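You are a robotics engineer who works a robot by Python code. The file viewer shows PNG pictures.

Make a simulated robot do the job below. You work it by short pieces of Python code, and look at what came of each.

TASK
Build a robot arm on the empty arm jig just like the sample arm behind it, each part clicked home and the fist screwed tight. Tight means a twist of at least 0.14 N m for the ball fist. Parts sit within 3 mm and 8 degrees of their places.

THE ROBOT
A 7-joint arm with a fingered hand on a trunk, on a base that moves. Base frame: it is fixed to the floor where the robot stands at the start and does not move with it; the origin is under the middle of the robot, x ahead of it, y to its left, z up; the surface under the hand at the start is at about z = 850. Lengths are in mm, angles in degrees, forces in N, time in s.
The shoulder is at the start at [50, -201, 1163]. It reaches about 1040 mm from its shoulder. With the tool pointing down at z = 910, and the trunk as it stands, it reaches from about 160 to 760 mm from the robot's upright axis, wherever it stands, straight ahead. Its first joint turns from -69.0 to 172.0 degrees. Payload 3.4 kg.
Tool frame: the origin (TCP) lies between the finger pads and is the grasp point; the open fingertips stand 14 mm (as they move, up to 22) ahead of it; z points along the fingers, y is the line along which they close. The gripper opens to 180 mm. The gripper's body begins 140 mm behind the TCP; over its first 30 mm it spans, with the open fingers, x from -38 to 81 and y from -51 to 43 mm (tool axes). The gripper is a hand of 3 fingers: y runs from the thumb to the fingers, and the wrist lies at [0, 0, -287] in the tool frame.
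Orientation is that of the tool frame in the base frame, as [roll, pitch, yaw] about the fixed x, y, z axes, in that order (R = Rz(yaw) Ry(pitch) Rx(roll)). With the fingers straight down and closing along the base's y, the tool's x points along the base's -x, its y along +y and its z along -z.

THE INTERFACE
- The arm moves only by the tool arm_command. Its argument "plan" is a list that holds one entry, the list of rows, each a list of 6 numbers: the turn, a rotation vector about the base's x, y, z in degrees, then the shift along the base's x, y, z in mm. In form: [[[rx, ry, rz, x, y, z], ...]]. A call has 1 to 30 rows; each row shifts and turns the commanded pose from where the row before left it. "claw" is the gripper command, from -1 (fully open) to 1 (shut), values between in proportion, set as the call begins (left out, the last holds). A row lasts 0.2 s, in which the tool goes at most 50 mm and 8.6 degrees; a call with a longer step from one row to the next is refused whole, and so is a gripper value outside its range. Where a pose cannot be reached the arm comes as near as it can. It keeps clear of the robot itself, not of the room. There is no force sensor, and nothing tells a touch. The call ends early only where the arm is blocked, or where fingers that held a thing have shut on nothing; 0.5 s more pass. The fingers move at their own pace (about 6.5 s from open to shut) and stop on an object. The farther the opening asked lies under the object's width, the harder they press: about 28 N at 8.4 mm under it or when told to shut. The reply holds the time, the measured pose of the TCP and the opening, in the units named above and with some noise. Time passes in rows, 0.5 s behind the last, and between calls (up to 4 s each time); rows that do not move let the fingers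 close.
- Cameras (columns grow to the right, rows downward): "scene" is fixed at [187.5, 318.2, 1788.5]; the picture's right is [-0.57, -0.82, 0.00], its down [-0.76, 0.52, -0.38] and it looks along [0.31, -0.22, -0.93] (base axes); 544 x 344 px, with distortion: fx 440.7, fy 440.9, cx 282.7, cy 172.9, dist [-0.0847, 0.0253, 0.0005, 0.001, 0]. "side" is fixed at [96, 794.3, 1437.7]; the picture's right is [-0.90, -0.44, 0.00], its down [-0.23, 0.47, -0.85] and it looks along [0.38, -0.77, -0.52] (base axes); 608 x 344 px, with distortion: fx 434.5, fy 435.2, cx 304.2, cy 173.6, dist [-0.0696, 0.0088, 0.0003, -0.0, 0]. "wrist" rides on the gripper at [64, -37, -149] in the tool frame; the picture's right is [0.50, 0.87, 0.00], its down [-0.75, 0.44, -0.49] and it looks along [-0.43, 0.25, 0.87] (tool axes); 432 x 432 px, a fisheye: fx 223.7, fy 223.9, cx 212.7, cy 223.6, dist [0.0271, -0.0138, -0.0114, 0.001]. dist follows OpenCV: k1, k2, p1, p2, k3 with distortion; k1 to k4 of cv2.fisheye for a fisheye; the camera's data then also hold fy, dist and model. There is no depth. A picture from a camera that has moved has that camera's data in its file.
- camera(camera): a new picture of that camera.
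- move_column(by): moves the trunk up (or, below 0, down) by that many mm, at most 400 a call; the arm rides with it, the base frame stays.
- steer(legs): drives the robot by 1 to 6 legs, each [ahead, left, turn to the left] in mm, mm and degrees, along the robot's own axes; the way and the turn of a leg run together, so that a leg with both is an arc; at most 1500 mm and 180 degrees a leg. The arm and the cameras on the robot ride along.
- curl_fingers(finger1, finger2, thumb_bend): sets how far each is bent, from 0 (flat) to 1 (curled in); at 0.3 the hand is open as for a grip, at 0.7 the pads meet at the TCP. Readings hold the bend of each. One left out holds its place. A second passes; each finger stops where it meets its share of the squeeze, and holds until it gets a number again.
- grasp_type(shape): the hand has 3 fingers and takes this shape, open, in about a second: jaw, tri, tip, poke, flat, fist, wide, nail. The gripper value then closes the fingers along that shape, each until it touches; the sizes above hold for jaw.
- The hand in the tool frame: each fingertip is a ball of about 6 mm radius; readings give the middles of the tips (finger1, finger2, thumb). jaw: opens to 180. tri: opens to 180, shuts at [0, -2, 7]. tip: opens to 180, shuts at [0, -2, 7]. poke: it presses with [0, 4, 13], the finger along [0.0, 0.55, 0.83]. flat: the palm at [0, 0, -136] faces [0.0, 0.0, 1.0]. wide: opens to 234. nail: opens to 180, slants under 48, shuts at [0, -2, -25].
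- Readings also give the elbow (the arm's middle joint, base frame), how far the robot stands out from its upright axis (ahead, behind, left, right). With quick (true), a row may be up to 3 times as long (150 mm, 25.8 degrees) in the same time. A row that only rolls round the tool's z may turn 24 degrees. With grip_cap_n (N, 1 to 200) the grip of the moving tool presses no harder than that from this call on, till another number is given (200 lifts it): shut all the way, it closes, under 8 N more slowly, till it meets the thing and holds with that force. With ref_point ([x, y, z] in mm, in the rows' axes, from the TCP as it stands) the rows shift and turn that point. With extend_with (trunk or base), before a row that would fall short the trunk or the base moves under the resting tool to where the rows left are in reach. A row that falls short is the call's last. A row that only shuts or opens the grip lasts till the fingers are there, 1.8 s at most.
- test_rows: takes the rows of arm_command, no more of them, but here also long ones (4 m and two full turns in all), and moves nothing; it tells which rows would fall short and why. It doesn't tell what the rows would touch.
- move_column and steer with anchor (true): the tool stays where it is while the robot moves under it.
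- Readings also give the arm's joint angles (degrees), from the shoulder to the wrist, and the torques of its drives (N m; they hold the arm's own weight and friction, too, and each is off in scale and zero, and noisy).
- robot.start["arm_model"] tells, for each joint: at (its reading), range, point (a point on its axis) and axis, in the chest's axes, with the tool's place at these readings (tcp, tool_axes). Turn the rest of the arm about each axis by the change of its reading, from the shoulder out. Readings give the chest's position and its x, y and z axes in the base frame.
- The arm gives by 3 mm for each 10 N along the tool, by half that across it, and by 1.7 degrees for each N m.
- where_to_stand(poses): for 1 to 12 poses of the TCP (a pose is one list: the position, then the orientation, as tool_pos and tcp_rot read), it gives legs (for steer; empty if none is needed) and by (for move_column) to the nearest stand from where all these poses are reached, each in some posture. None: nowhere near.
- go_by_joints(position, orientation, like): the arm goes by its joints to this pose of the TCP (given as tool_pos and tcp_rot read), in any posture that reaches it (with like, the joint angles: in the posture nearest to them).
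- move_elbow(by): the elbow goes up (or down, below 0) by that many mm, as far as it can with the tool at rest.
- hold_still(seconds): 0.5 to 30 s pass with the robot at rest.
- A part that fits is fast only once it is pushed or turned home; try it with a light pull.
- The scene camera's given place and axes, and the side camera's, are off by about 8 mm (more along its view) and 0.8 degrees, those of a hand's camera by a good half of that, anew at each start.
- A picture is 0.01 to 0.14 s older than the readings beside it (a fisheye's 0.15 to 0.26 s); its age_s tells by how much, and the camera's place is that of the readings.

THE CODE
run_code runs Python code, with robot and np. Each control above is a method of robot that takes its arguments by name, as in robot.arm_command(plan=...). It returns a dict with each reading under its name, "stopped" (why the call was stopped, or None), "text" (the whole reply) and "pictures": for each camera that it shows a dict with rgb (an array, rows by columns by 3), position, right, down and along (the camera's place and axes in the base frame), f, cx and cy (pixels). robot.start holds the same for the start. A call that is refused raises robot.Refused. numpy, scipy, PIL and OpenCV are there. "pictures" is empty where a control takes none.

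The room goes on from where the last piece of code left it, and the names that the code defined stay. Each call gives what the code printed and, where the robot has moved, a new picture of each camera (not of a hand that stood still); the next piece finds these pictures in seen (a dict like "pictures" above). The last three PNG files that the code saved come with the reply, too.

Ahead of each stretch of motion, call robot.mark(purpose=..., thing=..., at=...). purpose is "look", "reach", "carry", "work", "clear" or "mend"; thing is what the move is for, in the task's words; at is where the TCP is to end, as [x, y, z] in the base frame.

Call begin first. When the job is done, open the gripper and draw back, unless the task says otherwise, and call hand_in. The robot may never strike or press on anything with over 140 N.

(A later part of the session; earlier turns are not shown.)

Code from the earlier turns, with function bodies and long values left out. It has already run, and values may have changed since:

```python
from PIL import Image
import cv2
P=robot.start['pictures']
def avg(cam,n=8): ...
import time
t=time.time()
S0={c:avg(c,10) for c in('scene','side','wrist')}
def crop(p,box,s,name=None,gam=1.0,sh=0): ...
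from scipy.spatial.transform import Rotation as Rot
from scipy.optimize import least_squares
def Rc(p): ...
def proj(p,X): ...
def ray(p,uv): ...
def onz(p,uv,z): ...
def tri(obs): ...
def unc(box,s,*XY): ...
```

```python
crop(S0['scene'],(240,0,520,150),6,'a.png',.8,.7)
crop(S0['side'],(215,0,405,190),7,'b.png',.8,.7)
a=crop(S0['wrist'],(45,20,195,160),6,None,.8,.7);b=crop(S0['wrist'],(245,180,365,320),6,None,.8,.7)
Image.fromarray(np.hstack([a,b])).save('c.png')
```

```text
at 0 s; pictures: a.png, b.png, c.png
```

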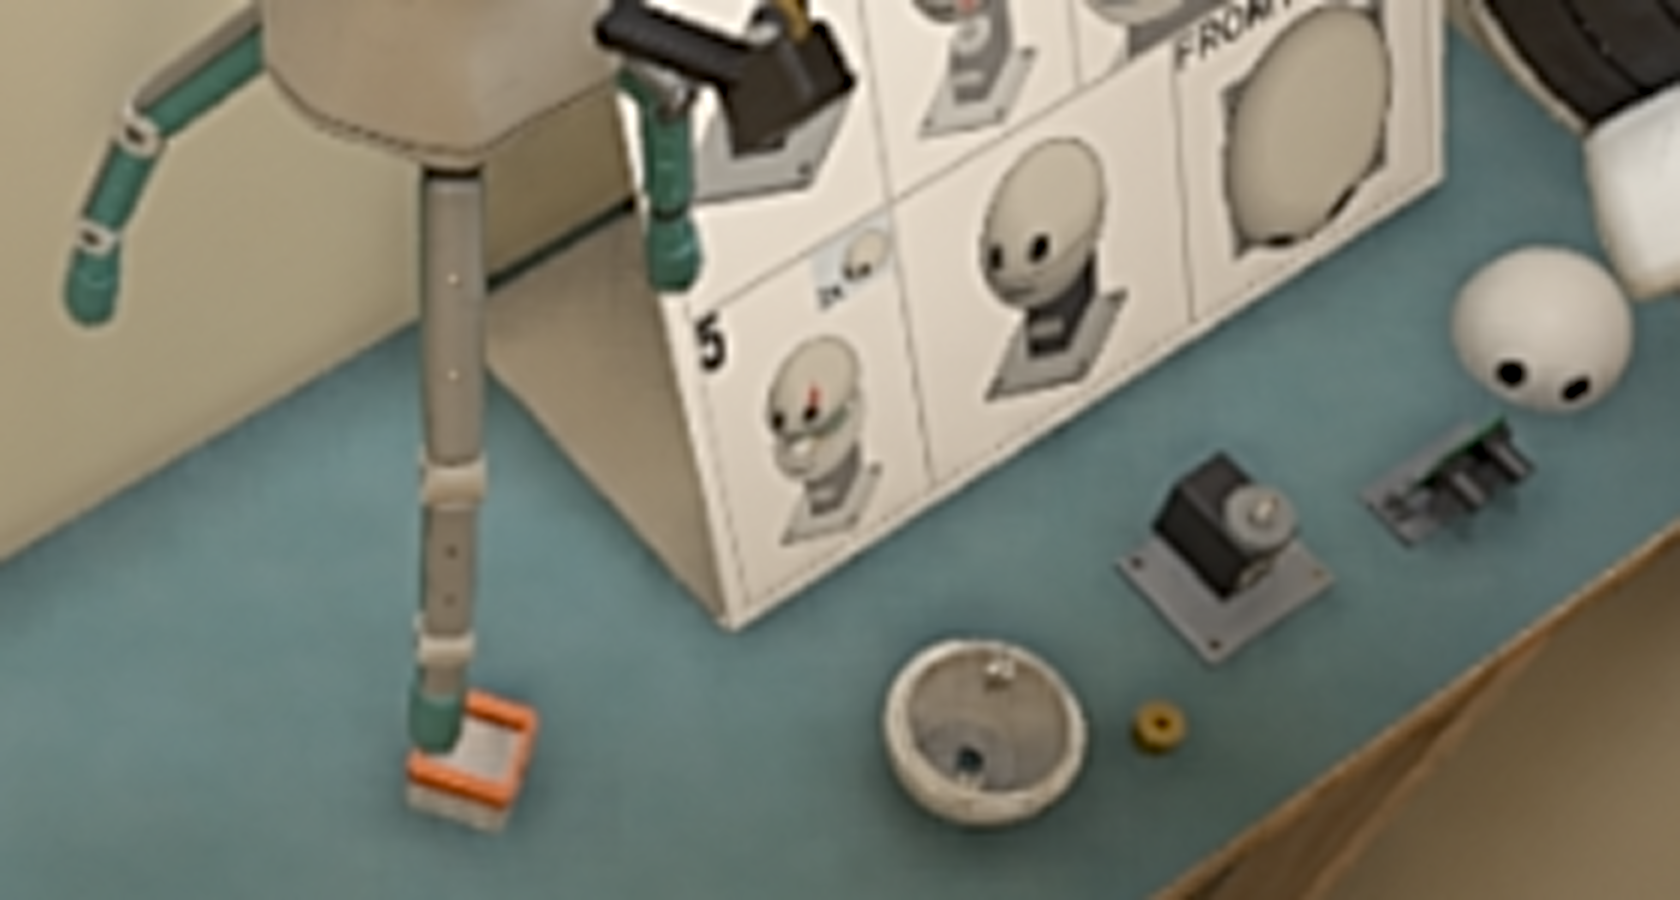

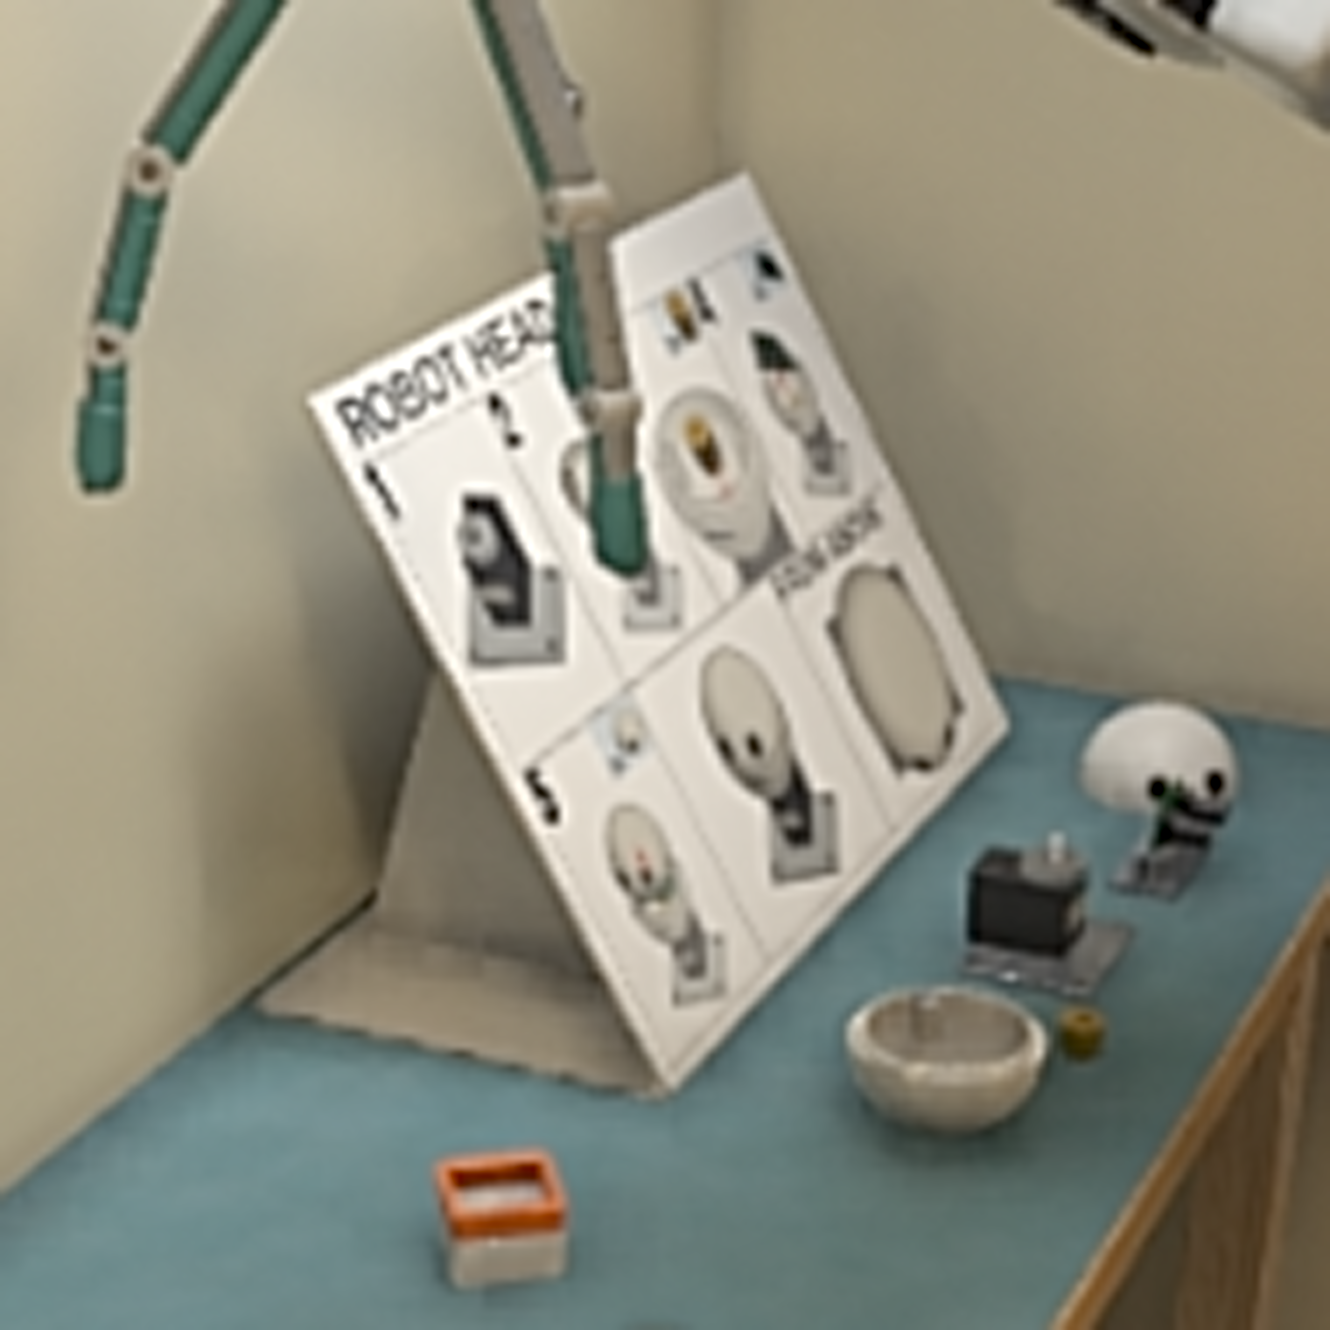

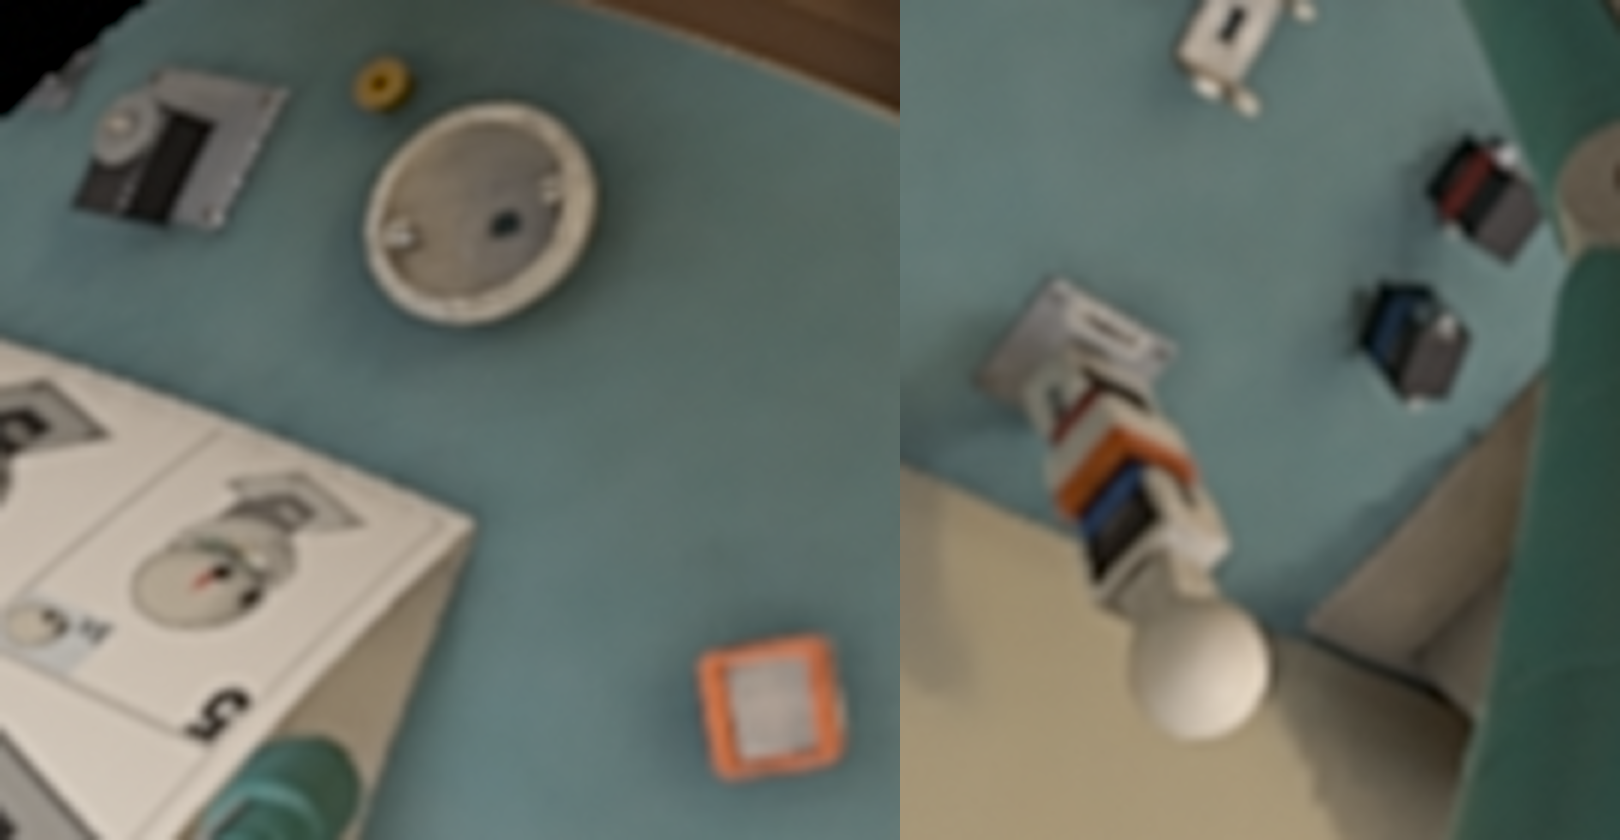

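```python
V={'sc0':S0['scene'],'si0':S0['side'],'w0':S0['wrist']}
for k,c in zip(V,('scene','side','wrist')): V[k]['cam']=c
OBS=[]
def add(v,box,s,sig=.35,**k):
    for n,xy in k.items():
        OBS[:]=[o for o in OBS if not(o[0]==v and o[1]==n)]
        OBS.append((v,n,unc(box,s,xy)[0],sig))
add('sc0',(205,160),11,jFR=(630,293),jFL=(389,455),jNL=(518,640),jNR=(766,477),ball=(1194,220),slot=(220,569),stud=(907,517),pFR=(176,422),pFL=(100,483),pNR=(314,573),pNL=(238,637))
add('si0',(215,155),10,jFR=(511,686),jFL=(370,846),jNL=(572,913),jNR=(709,745),ball=(939,455),slot=(273,967),stud=(885,556),pFR=(190,815),pFL=(145,873),pNR=(383,855),pNL=(343,917))
add('w0',(220,95),12,jFR=(541,799),jFL=(802,968),jNL=(950,757),jNR=(692,579),ball=(254,238),slot=(965,1069),stud=(891,421),pFR=(914,1194),pFL=(995,1228),pNR=(1030,1000),pNL=(1108,1039))
add('sc0',(135,112),14,sball=(263,272),sFL=(316,764),sNL=(457,984),sNR=(776,792))
add('si0',(130,150),11,sball=(241,203),sFL=(208,1071),sNL=(411,1141),sNR=(616,949))
add('w0',(245-150,180),6,sball=(1200,668),sNR=(1057,297),sNL=(1158,353))
add('sc0',(240,0),6,nut=(1160,721),hN=(1214,644),card=(733,630),hstud=(1263,510),eye1=(1512,373),eye2=(1577,388),card2=(1444,181))
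add('si0',(215,0),7,nut=(1082,1020),card=(672,1091),hstud=(1057,838),eye2=(1215,782),eye1=(1158,789),card2=(1011,729))
add('w0',(45,20),6,nut=(380,84),hN=(270,99),card=(474,520),hstud=(117,125))
def Rt(rot): return Rot.from_euler('xyz',rot,degrees=True).as_matrix()
FIX={}
def corr(p,x):
    q=dict(p);R=Rc(p);q['position']=p['position']+R@x[:3];R2=R@Rot.from_rotvec(np.radians(x[3:6])).as_matrix()
    q['right'],q['down'],q['along']=R2.T;return q
CAL={c:np.zeros(6) for c in('scene','side','wrist')};PT={}
def C(p): return corr(p,CAL[p['cam']])
def BA(verbose=True):
    names=[n for n in sorted({o[1] for o in OBS}) if n not in FIX and sum(o[1]==n for o in OBS)>1]
    obs=[o for o in OBS if o[1] in names or o[1] in FIX]
    for n in names:
        if n not in PT: PT[n]=tri([(C(V[o[0]]),o[2]) for o in obs if o[1]==n])[0]
    x0=np.concatenate([CAL[c] for c in CAL]+[PT[n] for n in names])
    vs=sorted({o[0] for o in obs}); obs.sort(key=lambda o:vs.index(o[0]))
    def f(x):
        cal=dict(zip(CAL,x[:18].reshape(3,6)));pt=dict(zip(names,x[18:].reshape(-1,3)));pt.update(FIX)
        r=[]
        for v in vs:
            oo=[o for o in obs if o[0]==v]
            r.append(((proj(corr(V[v],cal[V[v]['cam']]),[pt[o[1]] for o in oo])-[o[2] for o in oo])/np.array([o[3] for o in oo])[:,None]).ravel())
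        r+= [cal['scene']/[5,5,9,.5,.5,.5],cal['side']/[5,5,9,.5,.5,.5],cal['wrist']/[3,3,5,.3,.3,.3]]
        z=np.array([pt[n][2] for n in('jFR','jFL','jNL','jNR','sFL','sNL','sNR','hN')]);r.append((z-z.mean())/.3)
        return np.concatenate(r)
    s=least_squares(f,x0,loss='soft_l1',f_scale=2)
    for c,x in zip(list(CAL),s.x[:18].reshape(3,6)): CAL[c]=x
    cov=np.sqrt(np.diag(np.linalg.inv(s.jac.T@s.jac)))
    for n,x in zip(names,s.x[18:].reshape(-1,3)): PT[n]=x
    print(CAL,cov[:18])
    if verbose:
        for i,n in enumerate(names+list(FIX)):
            print(n,PT.get(n,FIX.get(n)),cov[18+3*i:21+3*i],[(o[0],(s.fun[2*j:2*j+2]*o[3]).round(1).tolist()) for j,o in enumerate(obs) if o[1]==n])
BA()
r0=robot.start
tips=np.array(r0['tool_pos'])+np.array(r0['fingertips'])@Rt(r0['tcp_rot']).T
def over(p,box,s,pts=(),lines=(),name=None,gam=.8,sh=.7,circ=()):
    a=np.ascontiguousarray(crop(p,box,s,None,gam,sh));q=C(p)
    T=lambda X:((proj(q,X)-box[:2]+.5)*s-.5)
    for X in pts:
        u=T(X)[0];cv2.drawMarker(a,(int(round(u[0])),int(round(u[1]))),(255,0,255),cv2.MARKER_CROSS,10,1)
    for L in lines:
        cv2.polylines(a,[np.round(T(L)*16).astype(np.int32)],False,(255,0,255),1,cv2.LINE_AA,4)
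    for X,r in circ:
        d=X-q['position'];d/=np.linalg.norm(d);e=np.cross(d,[1,0,0.1]);e/=np.linalg.norm(e);g=np.cross(d,e);t=np.linspace(0,6.284,40)[:,None]
        cv2.polylines(a,[np.round(T(X+r*(np.cos(t)*e+np.sin(t)*g))*16).astype(np.int32)],False,(255,255,0),1,cv2.LINE_AA,4)
    if name: Image.fromarray(a).save(name)
    return a
cc=[(t,6) for t in tips]
over(V['sc0'],(240,0,380,150),7,name='a.png',circ=cc);over(V['si0'],(215,20,330,100),9,name='b.png',circ=cc);over(V['w0'],(60,120,370,330),5,name='c.png',circ=cc);
```

```text
{'scene': array([ 0.8 ,  2.61,  1.7 ,  0.2 ,  0.43, -0.15]), 'side': array([-0.66, -3.53, -4.24, -0.22,  0.39,  0.35]), 'wrist': array([-0.33, -0.04,  2.37, -0.13,  0.2 , -0.1 ])} [3.48 3.88 5.76 0.25 0.24 0.21 3.53 4.35 6.88 0.26 0.21 0.21 2.88 2.66 3.96 0.22 0.24 0.23]
ball [443.21  49.67 867.46] [3.41 3.43 6.03] [('sc0', [-0.1, 0.0]), ('si0', [-0.1, -0.0]), ('w0', [-0.0, -0.1])]
card [ 540.82 -172.8   849.95] [4.03 4.8  7.07] [('sc0', [0.2, 0.0]), ('si0', [-0.1, -0.0]), ('w0', [0.0, 0.1])]
card2 [ 547.29 -600.97  845.04] [ 5.41 10.77  9.34] [('sc0', [-0.0, -0.0]), ('si0', [0.0, 0.0])]
eye1 [ 450.85 -540.97  853.34] [4.73 9.56 8.67] [('sc0', [-0.1, -0.1]), ('si0', [0.2, 0.0])]
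eye2 [ 428.34 -559.2   854.26] [4.7 9.8 8.7] [('sc0', [-0.0, -0.0]), ('si0', [0.1, 0.0])]
hN [ 422.18 -333.43  852.31] [3.98 5.97 5.98] [('sc0', [0.0, 0.4]), ('w0', [-0.2, 0.1])]
hstud [ 446.69 -361.3   901.01] [3.99 6.72 7.11] [('sc0', [0.1, -0.5]), ('si0', [-0.2, 0.2]), ('w0', [0.2, -0.3])]
jFL [498.84 210.57 852.31] [3.48 3.54 5.97] [('sc0', [-0.2, -0.2]), ('si0', [0.2, 0.1]), ('w0', [-0.0, -0.1])]
jFR [499.86 150.01 852.21] [3.5  3.46 5.97] [('sc0', [0.2, -0.1]), ('si0', [0.0, -0.1]), ('w0', [0.2, 0.2])]
jNL [450.52 210.39 852.3 ] [3.36 3.5  5.96] [('sc0', [-0.1, 0.2]), ('si0', [0.2, -0.0]), ('w0', [-0.2, 0.2])]
jNR [451.01 149.73 852.26] [3.38 3.42 5.97] [('sc0', [0.0, 0.0]), ('si0', [-0.0, -0.1]), ('w0', [0.0, 0.0])]
nut [ 406.3  -285.11  859.53] [3.85 5.73 7.03] [('sc0', [0.0, 0.3]), ('si0', [0.0, -0.2]), ('w0', [-0.1, 0.2])]
pFL [516.7  263.41 878.82] [3.5  3.65 5.75] [('sc0', [0.1, -0.1]), ('si0', [0.2, 0.1]), ('w0', [0.1, 0.3])]
pFR [519.24 244.4  878.78] [3.5  3.59 5.76] [('sc0', [0.1, -0.1]), ('si0', [-0.1, 0.1]), ('w0', [0.1, -0.1])]
pNL [474.48 257.76 879.14] [3.38 3.59 5.71] [('sc0', [0.0, -0.1]), ('si0', [0.0, 0.0]), ('w0', [0.1, -0.0])]
pNR [477.   238.87 879.77] [3.38 3.53 5.72] [('sc0', [-0.1, -0.0]), ('si0', [-0.1, -0.0]), ('w0', [0.0, -0.2])]
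sFL [678.62 324.16 852.25] [4.44 4.15 5.98] [('sc0', [-0.1, 0.1]), ('si0', [0.0, -0.1])]
sNL [630.91 322.77 852.23] [4.09 4.06 5.97] [('sc0', [0.2, -0.1]), ('si0', [-0.0, -0.0]), ('w0', [0.3, 0.2])]
sNR [630.99 263.06 852.38] [4.07 3.85 5.98] [('sc0', [-0.1, -0.1]), ('si0', [-0.0, 0.3]), ('w0', [-0.2, -0.2])]
sball [ 653.66  294.27 1031.72] [3.88 3.68 4.75] [('sc0', [-0.2, 0.3]), ('si0', [-0.0, -0.2]), ('w0', [-0.2, -0.1])]
slot [496.98 251.57 852.66] [3.49 3.65 5.96] [('sc0', [0.0, -0.0]), ('si0', [0.0, 0.0]), ('w0', [0.0, 0.0])]
stud [412.6  142.83 910.26] [3.25 3.25 5.51] [('sc0', [0.0, 0.2]), ('si0', [-0.3, -0.1]), ('w0', [-0.0, -0.2])]
at 0 s; pictures: a.png, b.png, c.png
```

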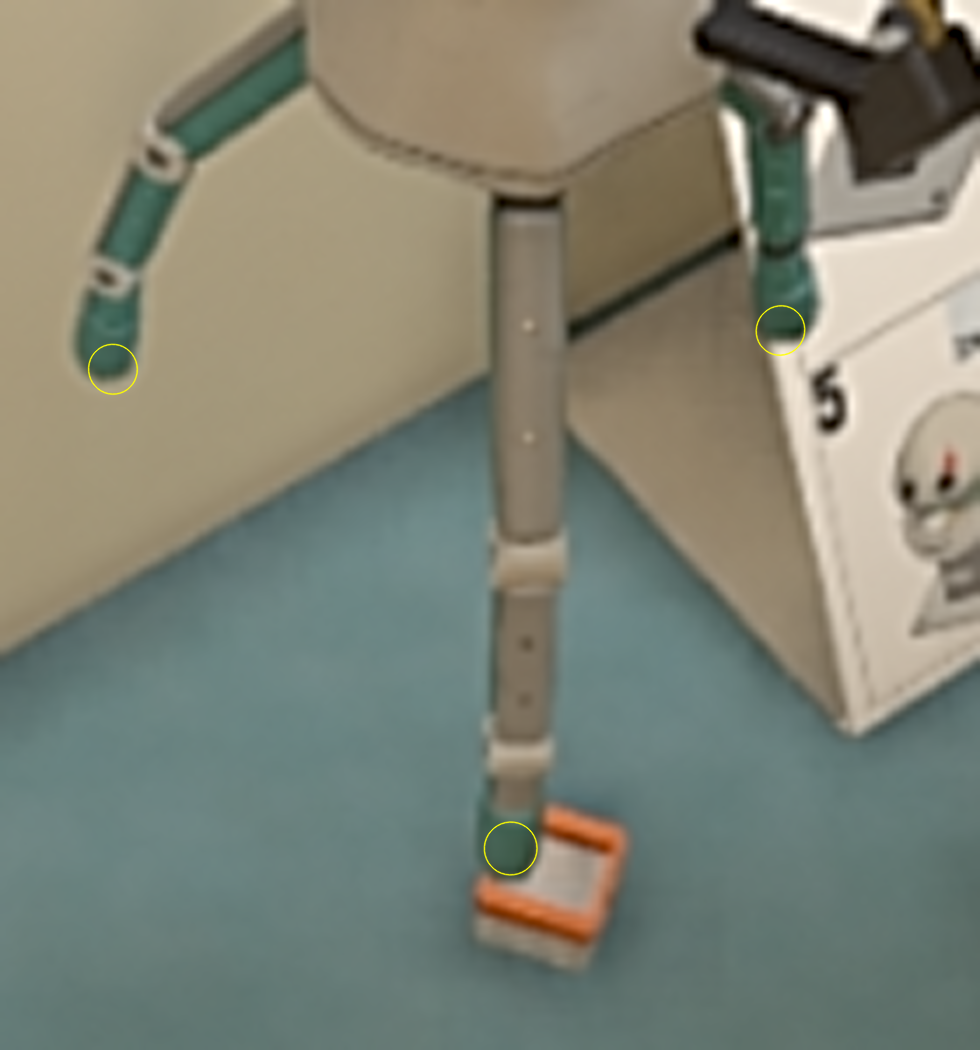

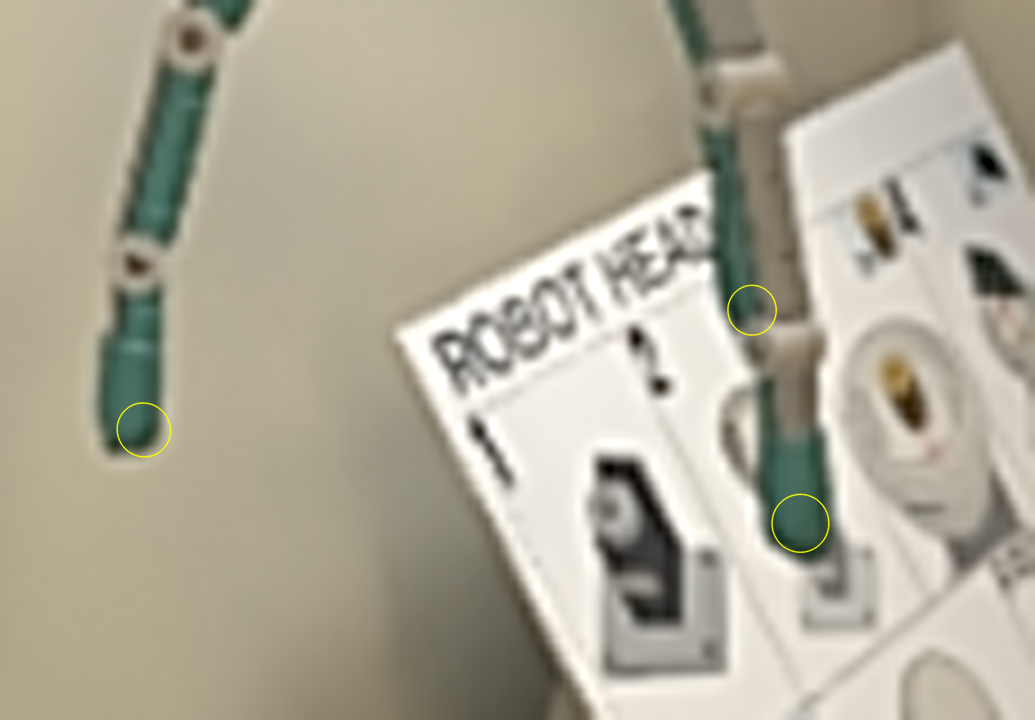

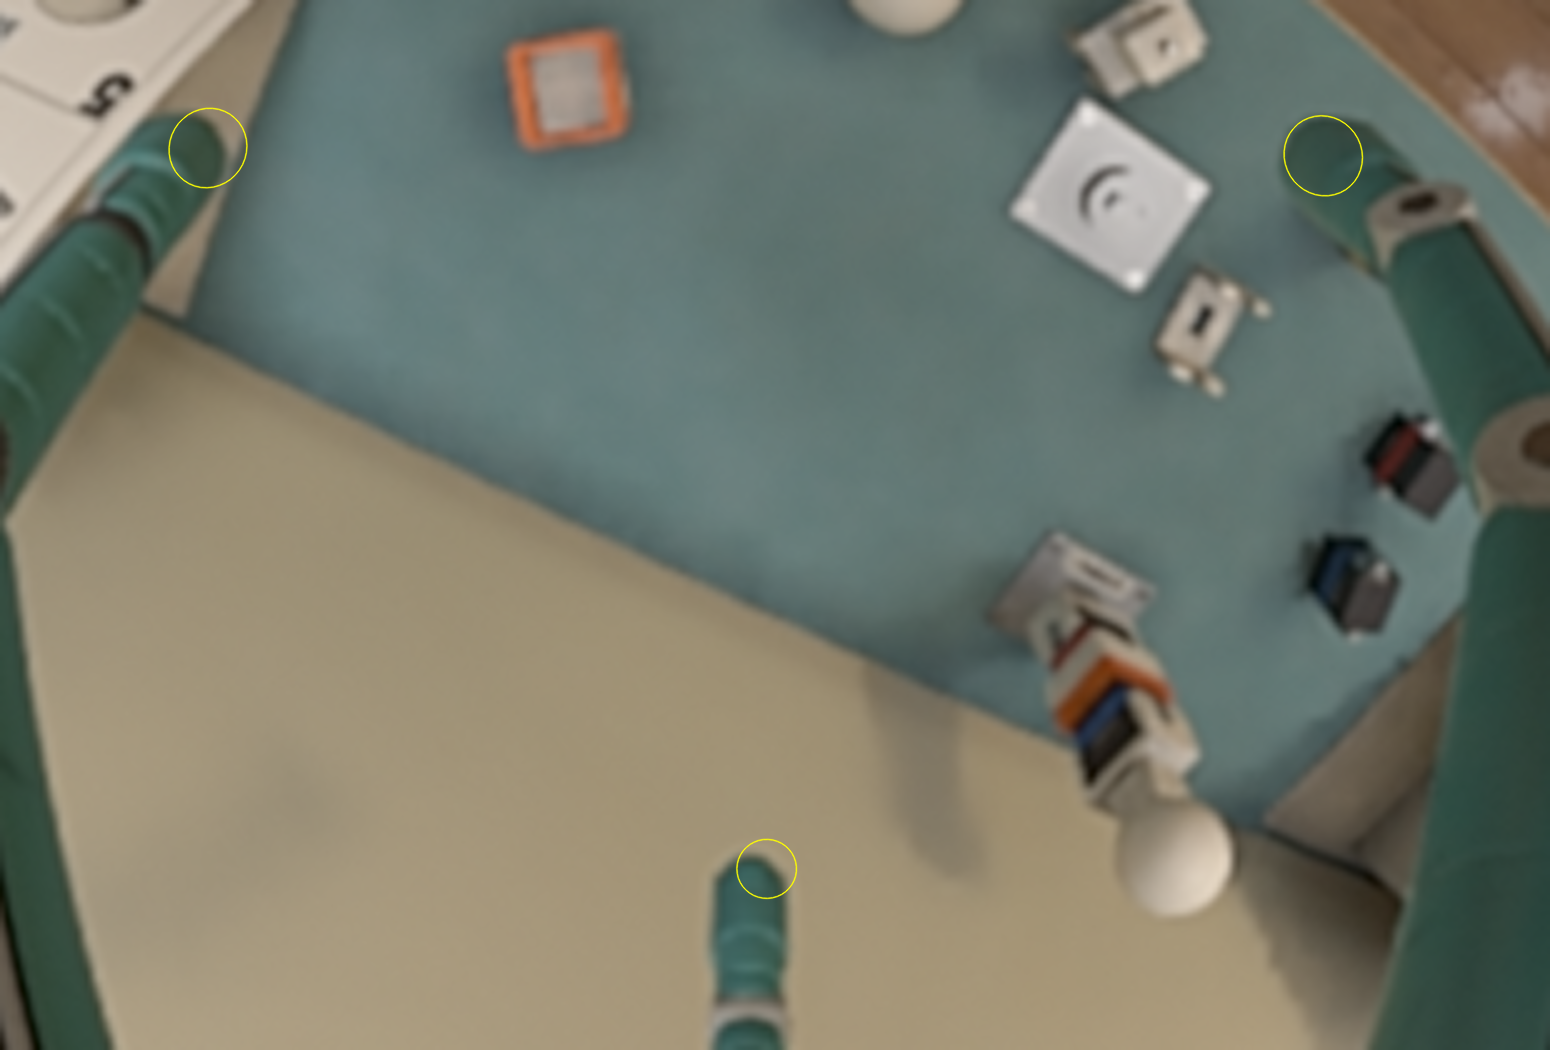

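```python
crop(S0['scene'],(125,205,195,270),16,'a.png',.6,.7)
crop(S0['side'],(142,265,225,320),16,'b.png',.6,.7)
a=crop(S0['wrist'],(312,192,362,252),14,None,.6,.7);b=crop(S0['wrist'],(150,108,200,168),14,None,.8,.7)
Image.fromarray(np.hstack([a,b])).save('c.png')
```

```text
at 0 s; pictures: a.png, b.png, c.png
```

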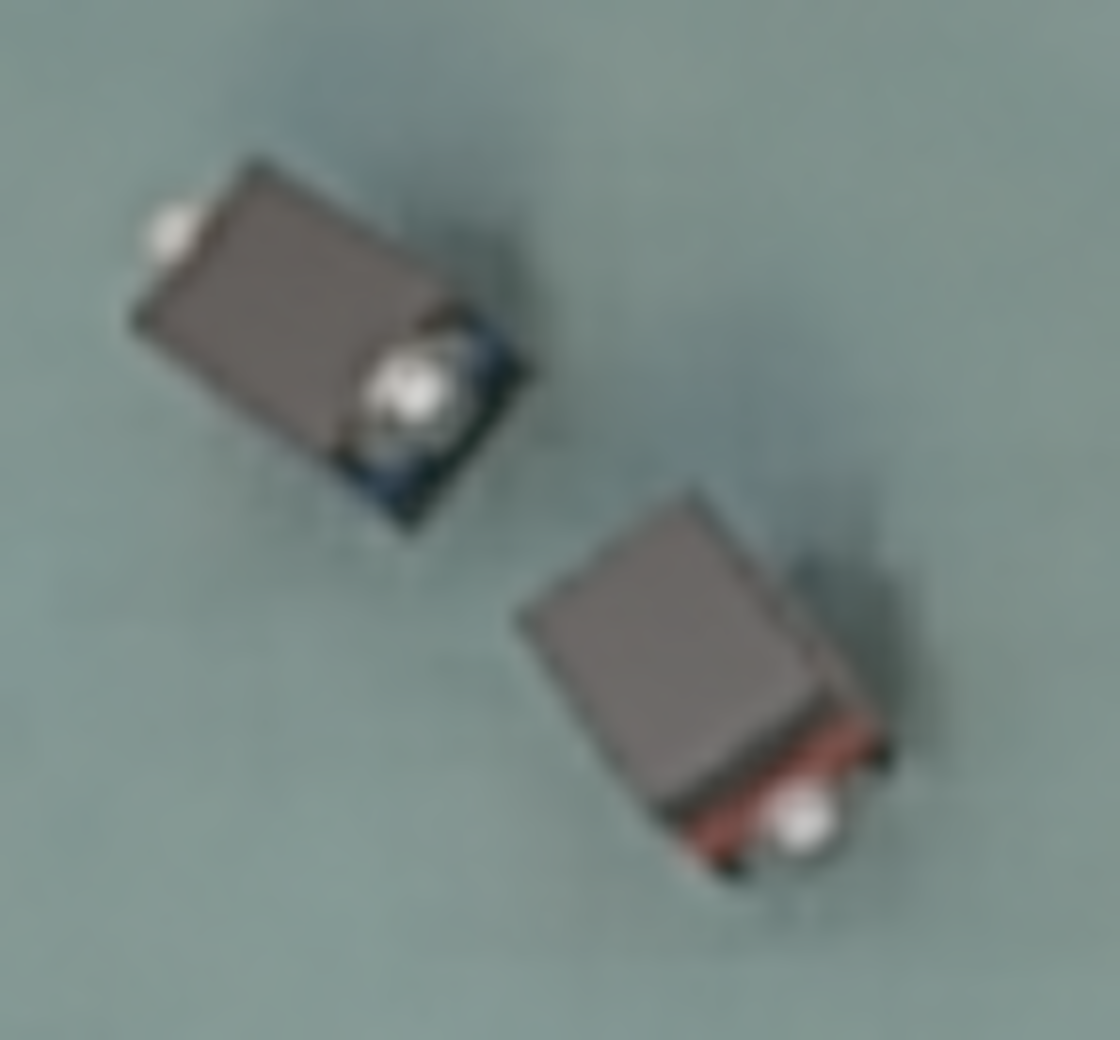

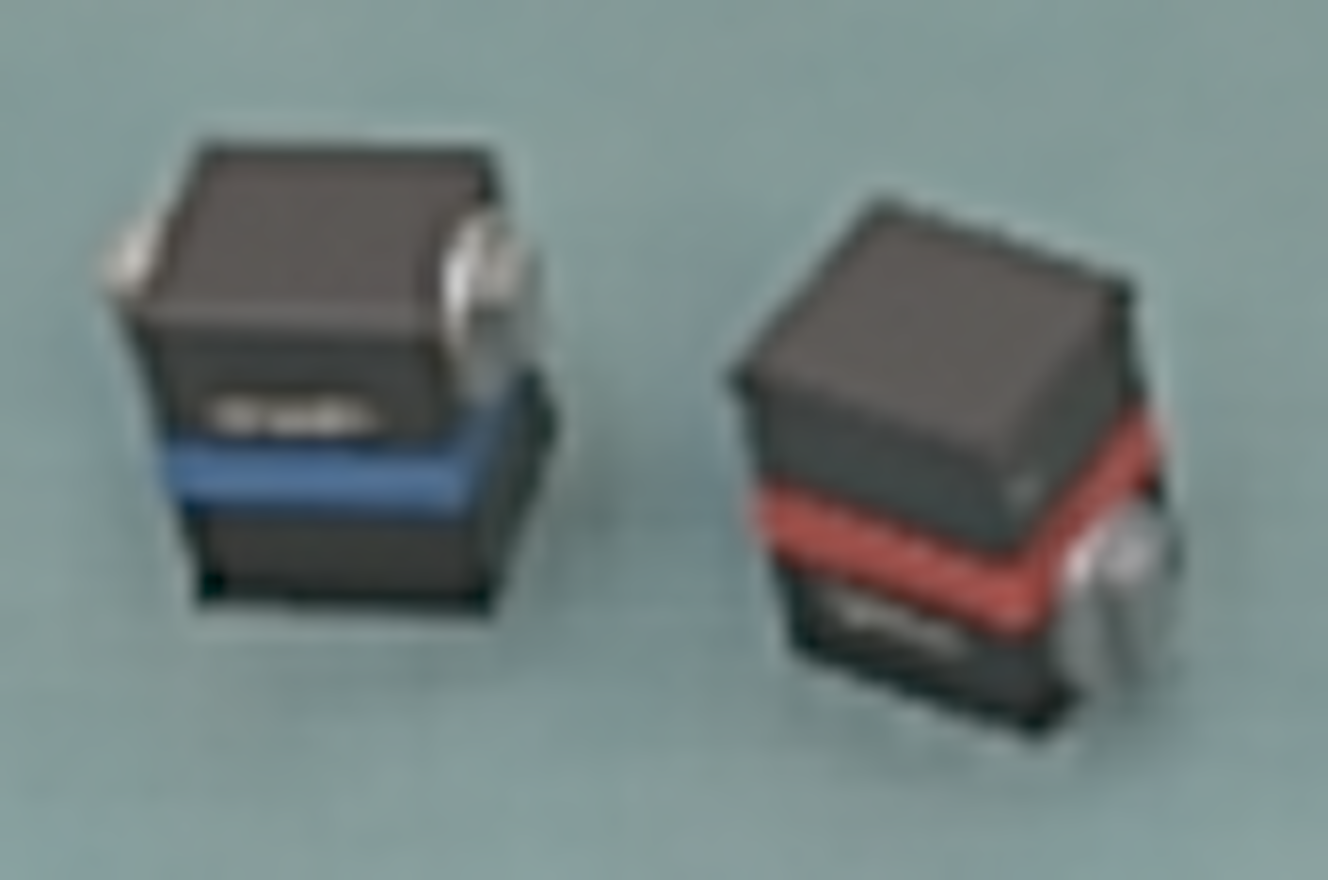

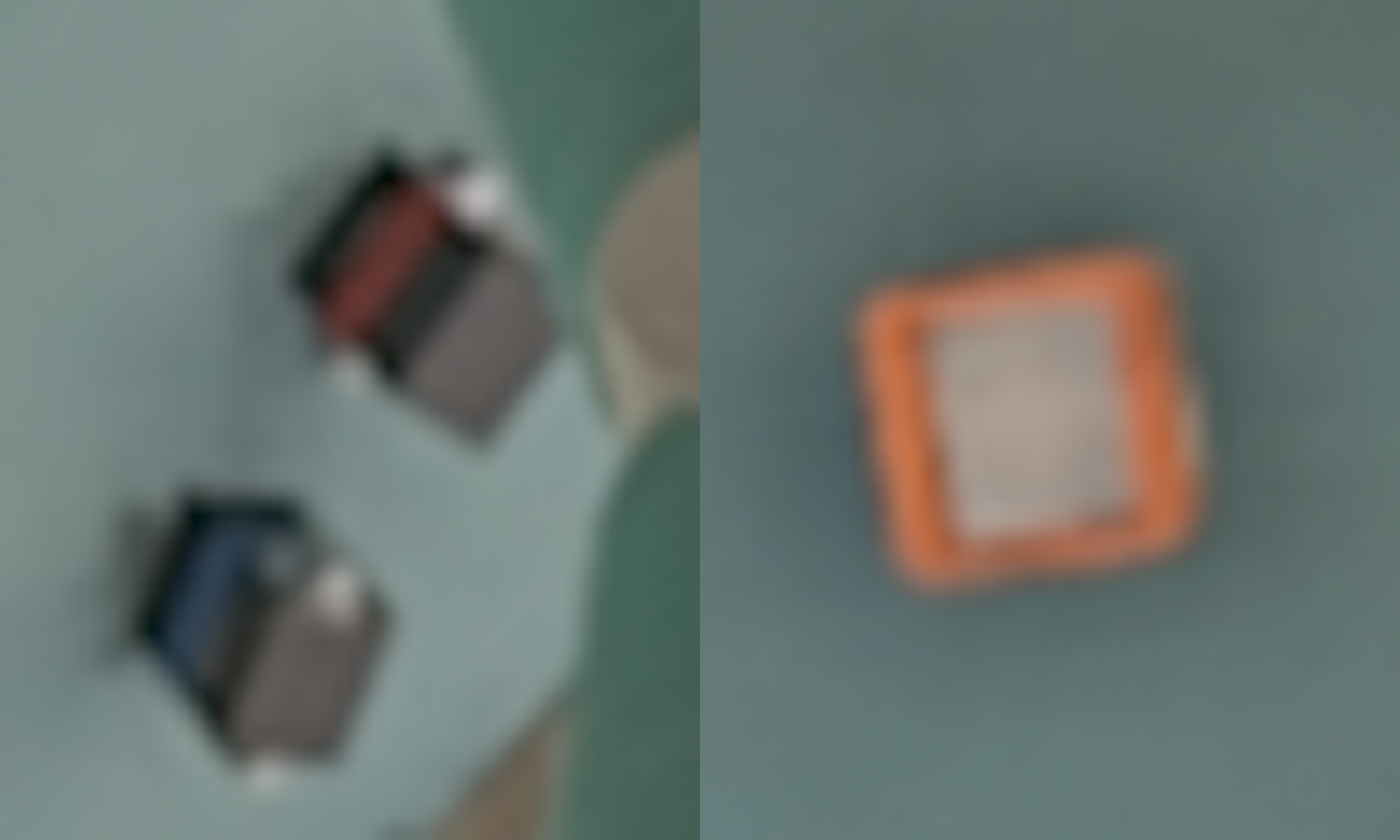

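```python
add('sc0',(125,205),16,.5,bFR=(256,150),bFL=(126,322),bNR=(460,300),bNL=(335,465),bbNL=(409,537),bbNR=(538,374),bN=(414,390),rFR=(690,485),rFL=(512,615),rNL=(660,825),rNR=(838,690),rN=(803,818),rbNL=(733,890))
add('si0',(142,265),16,.5,bFR=(200,140),bFL=(120,318),bNR=(494,146),bNL=(440,328),bbNL=(493,620),bbFL=(196,610),bN=(497,262),rFR=(880,196),rFL=(724,374),rNR=(1137,282),rNL=(995,468),rN=(1128,550),rbNL=(1043,742))
add('w0',(312,192),14,.5,bN=(338,592),rN=(478,194),rFL=(486,452),bFL=(340,762))
BA(False)
for n in PT:
    if n[0] in 'br':print(n,PT[n])
def T2(*o): return tri([(C(V[v]),unc(b,s,xy)[0]) for v,b,s,xy in o])
for a,b in [((622,105),(900,603)),((783,88),(850,295)),((812,175),(1165,240)),((643,195),(1212,548))]:
    print('link',T2(('si0',(215,155),10,a),('w0',(100,108),14,b)))
for a,b in [((765,658),(815,472)),((897,772),(845,700)),((1008,712),(996,683))]:
    print('fork',T2(('si0',(215,155),10,a),('sc0',(205,160),11,b)))
for a,b in [((808,594),(850,482)),((885,643),(866,612)),((962,598),(973,597))]:
    print('forkcube',T2(('si0',(215,155),10,a),('sc0',(205,160),11,b)))
print('key',T2(('si0',(215,155),10,(535,725)),('sc0',(205,160),11,(570,430))))
print('boss',T2(('si0',(215,155),10,(540,748)),('sc0',(205,160),11,(576,450))))
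def boxl(c,yaw,L,W,z0,z1,R=None):
    R=Rot.from_euler('z',yaw,degrees=True).as_matrix() if R is None else R
    c=np.array(list(c)+[0]*(3-len(c)),float)
    q=np.array([[1,1],[1,-1],[-1,-1],[-1,1],[1,1]])*[L/2,W/2]
    a=np.c_[q,[z0]*5]@R.T+c;b=np.c_[q,[z1]*5]@R.T+c
    return [a,b]+[np.array([a[i],b[i]]) for i in range(4)]
sc=[654.4,293.8]
# heights along the near-left edge of the sample
def hz(v,b,s,xy,XY):
    q=C(V[v]);u=unc(b,s,xy)[0];zz=np.arange(840,1080,.1);e=np.linalg.norm(proj(q,np.c_[np.tile(XY,(len(zz),1)),zz])-u,axis=1);return round(zz[e.argmin()],1),round(e.min(),1)
for n,xy,d in [('brk bottom',(385,1048),(-15,24)),('brk top',(365,895),(-15,24)),('link bot',(368,862),(-21,21)),('or bot',(357,768),(-21,21)),('or top',(352,712),(-21,21)),('fork bot',(357,645),(-24,15)),('fork top',(338,497),(-24,15)),('cube top',(283,362),(-13,11))]:
    print(n,hz('si0',(130,150),11,xy,np.add(sc,d)))
```

```text
{'scene': array([ 0.93,  1.9 ,  1.49,  0.16,  0.43, -0.14]), 'side': array([-0.35, -2.89, -3.92, -0.17,  0.38,  0.37]), 'wrist': array([-0.2 ,  0.04,  2.25, -0.12,  0.2 , -0.08])} [3.44 3.77 5.71 0.25 0.23 0.21 3.5  4.21 6.83 0.24 0.2  0.21 2.88 2.65 3.91 0.22 0.23 0.22]
ball [443.05  49.79 867.93]
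bFL [567.89 431.73 893.42]
bFR [580.01 406.18 892.19]
bN [540.21 404.35 889.61]
bNL [535.51 417.6  893.62]
bNR [546.78 393.73 894.37]
bbNL [537.78 418.59 848.28]
rFL [504.7  408.21 892.33]
rFR [506.41 379.78 892.52]
rN [468.9  391.11 865.51]
rNL [471.09 405.52 890.97]
rNR [472.92 377.5  891.97]
rbNL [471.28 405.73 848.67]
link (array([580.48, -47.62, 875.68]), [[-0.5, -0.1], [0.1, -0.7]])
link (array([545.14, -73.71, 875.49]), [[0.1, 0.0], [-0.0, 0.2]])
link (array([517.97, -37.28, 876.02]), [[0.3, 0.0], [-0.0, 0.4]])
link (array([553.06, -10.84, 875.67]), [[-0.0, -0.0], [0.0, -0.1]])
fork (array([439.22, 145.58, 877.04]), [[-0.1, -0.0], [0.1, 0.1]])
fork (array([397.78, 166.99, 876.2 ]), [[-0.1, -0.0], [0.1, 0.1]])
fork (array([383.99, 141.28, 878.02]), [[0.1, 0.0], [-0.1, -0.1]])
forkcube (array([428.58, 145.02, 896.83]), [[0.0, 0.0], [-0.0, -0.0]])
forkcube (array([404.35, 158.07, 900.94]), [[0.1, 0.0], [-0.0, -0.0]])
forkcube (array([395.05, 140.08, 903.12]), [[0.2, 0.0], [-0.2, -0.1]])
key (array([475.98, 179.85, 870.95]), [[-0.1, -0.0], [0.1, 0.0]])
boss (array([473.95, 180.59, 865.85]), [[0.2, 0.0], [-0.2, -0.1]])
brk bottom (np.float64(867.4), np.float64(0.7))
brk top (np.float64(902.4), np.float64(2.0))
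link bot (np.float64(911.2), np.float64(0.3))
or bot (np.float64(931.7), np.float64(0.5))
or top (np.float64(943.7), np.float64(1.2))
fork bot (np.float64(956.0), np.float64(0.6))
fork top (np.float64(986.5), np.float64(0.5))
cube top (np.float64(1008.5), np.float64(0.6))
at 0 s; pictures: none, as the robot has not moved
```

```python
def Rth(th):
    t=np.radians(th);return np.array([[-np.sin(t),np.cos(t),0],[np.cos(t),np.sin(t),0],[0,0,-1]]).T
def eul(R): return Rot.from_matrix(R).as_euler('xyz',degrees=True)
def rows_between(p0,R0,p1,R1,n=None,v=35,w=7):
    rv=Rot.from_matrix(R1@R0.T).as_rotvec(degrees=True);d=np.array(p1,float)-p0
    n=n or max(1,int(np.ceil(max(np.linalg.norm(d)/v,np.linalg.norm(rv)/w))))
    return [list(map(float,np.r_[rv,d]/n))]*n
ps=[([497,251,875],7.6),([475,180,890],90),([489,393,885],94),([475,180,910],0),([549,-42,870],36.5),([475,180,935],0),([557,412,885],112),([475,180,970],90),([412,143,890],63),([475,180,1000],90),([443,50,875],90),([475,180,1040],90),([475,180,1100],0)]
print(robot.where_to_stand(poses=[list(p)+eul(Rth(t)).tolist() for p,t in ps[:12]]))
p=np.array(r0['tool_pos']);R=Rt(r0['tcp_rot']);rows=[]
for q,t in ps:
    rows+=rows_between(p,R,q,Rth(t),1);p=np.array(q,float);R=Rth(t)
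print(robot.test_rows(plan=[rows]))
```

```text
{'stopped': None, 'text': 'legs: [[75.0, 150.0, 0.0]]\nby: 0.0', 'legs': [[75.0, 150.0, 0.0]], 'by': 0.0, 'pictures': {}}
{'stopped': None, 'text': 'would fall short: row 3, 4, 7, 8 (row 3: joint 2 at its end (1 is at the shoulder); short by 54.0 mm and 1.0 degrees; another posture of the arm reaches the last pose; with extend_with the robot looks for a place from which the rows are in reach)\nfingertips at the last pose, as now bent (base frame): [[521.0, 265.0, 1094.0], [521.0, 99.0, 1095.0], [377.0, 182.0, 1095.0]]', 'would fall short': 'row 3, 4, 7, 8 (row 3: joint 2 at its end (1 is at the shoulder); short by 54.0 mm and 1.0 degrees; another posture of the arm reaches the last pose; with extend_with the robot looks for a place from which the rows are in reach)', 'fingertips at the last pose, as now bent (base frame)': [[521.0, 265.0, 1094.0], [521.0, 99.0, 1095.0], [377.0, 182.0, 1095.0]], 'pictures': {}}
at 0 s; pictures: scene, wrist, side
```

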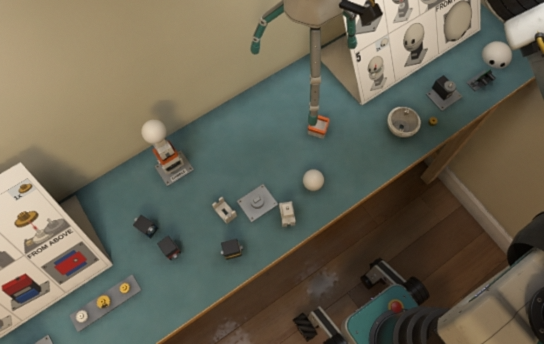

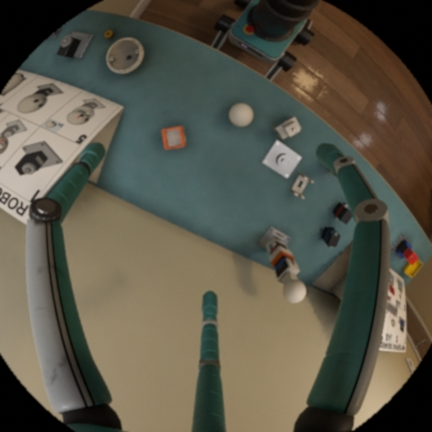

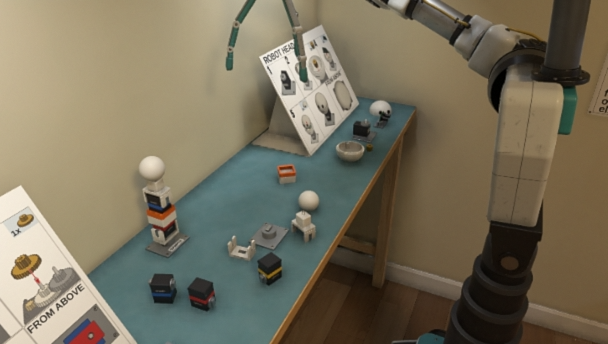

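```python
robot.mark(purpose='reach',thing='white bracket (first part of the arm)',at=[523,271,1175])
r=robot.steer(legs=[[0,240,0]]);print(r['text'])
def snap(tag,cams=('wrist','side','scene'),n=8):
    for c in cams:
        q=avg(c,n);q['cam']=c;V[{'wrist':'w','side':'si','scene':'sc'}[c]+str(tag)]=q
snap(1)
print(V['w1']['r'].keys(),V['w1']['position'])
for i in range(4):
    p=robot.camera(camera='wrist')['pictures']['wrist'];print(p['position'],p['along']*100)
```

```text
time_s: 2.4
tool_pos: [523.2, 279.0, 1175.4]
tcp_rot: [179.9, -0.2, -179.8]
finger_gap: 179.8
shape: jaw
bend: [0.3, 0.3, 0.3]
fingertips: [[82.6, 47.5, 6.7], [-82.5, 48.3, 7.7], [0.4, -96.0, 7.8]]
joint angles: [115.7, 15.4, -67.7, 92.7, 112.7, -115.1, -3.7]
joint torques: [20.97, -0.13, 12.96, -0.19, -0.77, -0.03, 0.33]
elbow: [403.6, -29.1, 1305.4]
trunk travel left (down, up): [-271.0, 272.0]
robot x, y, heading: [-0.2, 243.4, -0.2]
stands out: [615.0, 263.0, 253.0, 353.0]
chest position: [35.0, 241.7, 1163.6]
chest axes: [[0.9946, 0.004, -0.1041], [-0.0038, 1.0, 0.0022], [0.1041, -0.0017, 0.9946]]
dict_keys(['stopped', 'text', 'taken', 'pictures']) [ 459.8  239.9 1326.2]
[ 459.8  239.9 1326.2] [ 42.4   24.87 -87.08]
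[ 459.8  239.9 1326.2] [ 42.4   24.87 -87.08]
[ 459.8  239.9 1326.2] [ 42.4   24.87 -87.08]
[ 459.8  239.9 1326.2] [ 42.4   24.87 -87.08]
at 2 s; pictures: scene, wrist, side
```

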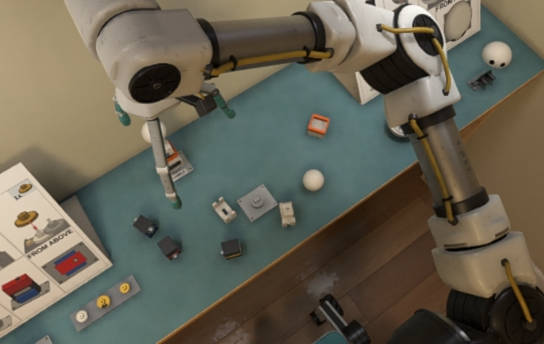

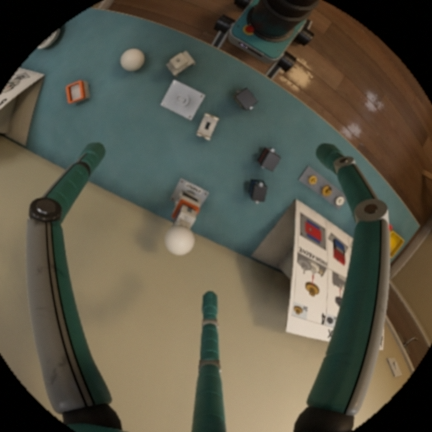

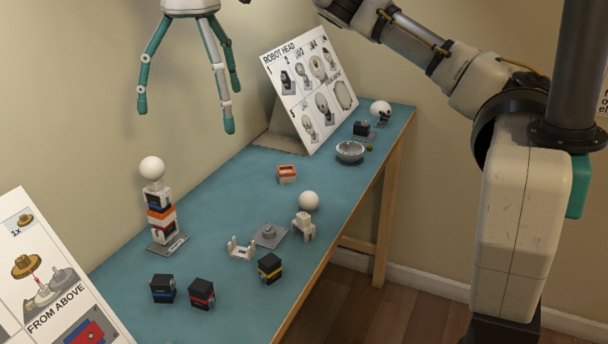

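```python
cmdp=np.array([523.5,277.8,1176.]);cmdR=Rt(r['tcp_rot']);LOG=[];last=r
def rep(r,q=False):
    global last
    last=r;LOG.append((cmdp.copy(),cmdR.copy(),{k:v for k,v in r.items() if k!='pictures'}))
    e=Rot.from_matrix(Rt(r['tcp_rot'])@cmdR.T).as_rotvec(degrees=True)
    print('t',r['time_s'],'stop',r['stopped'],'cmd',cmdp,'pos',r['tool_pos'],'err',np.array(r['tool_pos'])-cmdp,'roterr',e)
    if not q: print('   gap',r['finger_gap'],'bend',r['bend'],'tips',r['fingertips'],'\n   q',r['joint angles'],'tq',r['joint torques'])
def path(wps,R1=None,v=35,w=7,blend=25,nmin=2,rspan=(0,1)):
    P=[cmdp]+[np.array(x,float) for x in wps];pts=[P[0]]
    for i in range(1,len(P)-1):
        a,b=P[i-1]-P[i],P[i+1]-P[i];la,lb=np.linalg.norm(a),np.linalg.norm(b)
        A=P[i]+a/la*min(blend,la/2);B=P[i]+b/lb*min(blend,lb/2)
        pts+=[(1-t)**2*A+2*t*(1-t)*P[i]+t*t*B for t in np.linspace(0,1,9)]
    pts=np.array(pts+[P[-1]]);s=np.r_[0,np.cumsum(np.linalg.norm(np.diff(pts,axis=0),axis=1)+1e-9)]
    R1=cmdR if R1 is None else R1;rv=Rot.from_matrix(R1@cmdR.T).as_rotvec(degrees=True)
    for n in range(nmin,200):
        k=np.arange(n)+.5;sp=np.minimum(1,np.minimum(k,n-k)/2.2);u=np.r_[0,np.cumsum(sp)]/sp.sum()
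        X=np.stack([np.interp(u*s[-1],s,pts[:,j]) for j in range(3)],1);ur=np.clip((u-rspan[0])/(rspan[1]-rspan[0]),0,1)
        rows=np.c_[np.diff(ur)[:,None]*rv,np.diff(X,axis=0)]
        if np.linalg.norm(rows[:,3:],axis=1).max()<=v and np.linalg.norm(rows[:,:3],axis=1).max()<=w:break
    return rows,P[-1],R1
def go(wps,R1=None,q=False,test=False,v=35,w=7.5,blend=25,nmin=2,rspan=(0,1),**kw):
    global cmdp,cmdR
    if np.ndim(wps)==1:wps=[wps]
    rows,p,R=path(wps,R1,v,w,blend,nmin,rspan)
    assert len(rows)<=30,len(rows)
    if test: print(robot.test_rows(plan=[rows.tolist()])['text']);return
    r=robot.arm_command(plan=[rows.tolist()],**kw);cmdp=p;cmdR=R;rep(r,q);return r
def claw_r(rad): return 1-(rad-6)/45
robot.mark(purpose='reach',thing='white bracket',at=[521,254,880])
r=go([[518,256,1010],[521,254.5,945]],Rth(7.6),claw=claw_r(62),rspan=(0,.85))
snap(2)
crop(V['w2'],(60,60,372,372),4,'a.png',.9,.7);
```

```text
t 6.8 stop None cmd [521.  254.5 945. ] pos [518.7, 256.4, 945.7] err [-2.3  1.9  0.7] roterr [0.1  0.01 0.1 ]
   gap 110.2 bend [0.45, 0.45, 0.46] tips [[54.2, 30.3, 7.3], [-54.5, 30.8, 7.0], [0.4, -62.8, 7.0]] 
   q [114.1, 24.6, -98.9, 113.4, 104.7, -82.7, 79.0] tq [20.66, -1.08, 14.24, -0.3, -0.67, -0.01, 0.34]
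at 7 s; pictures: scene, wrist, side, a.png
```

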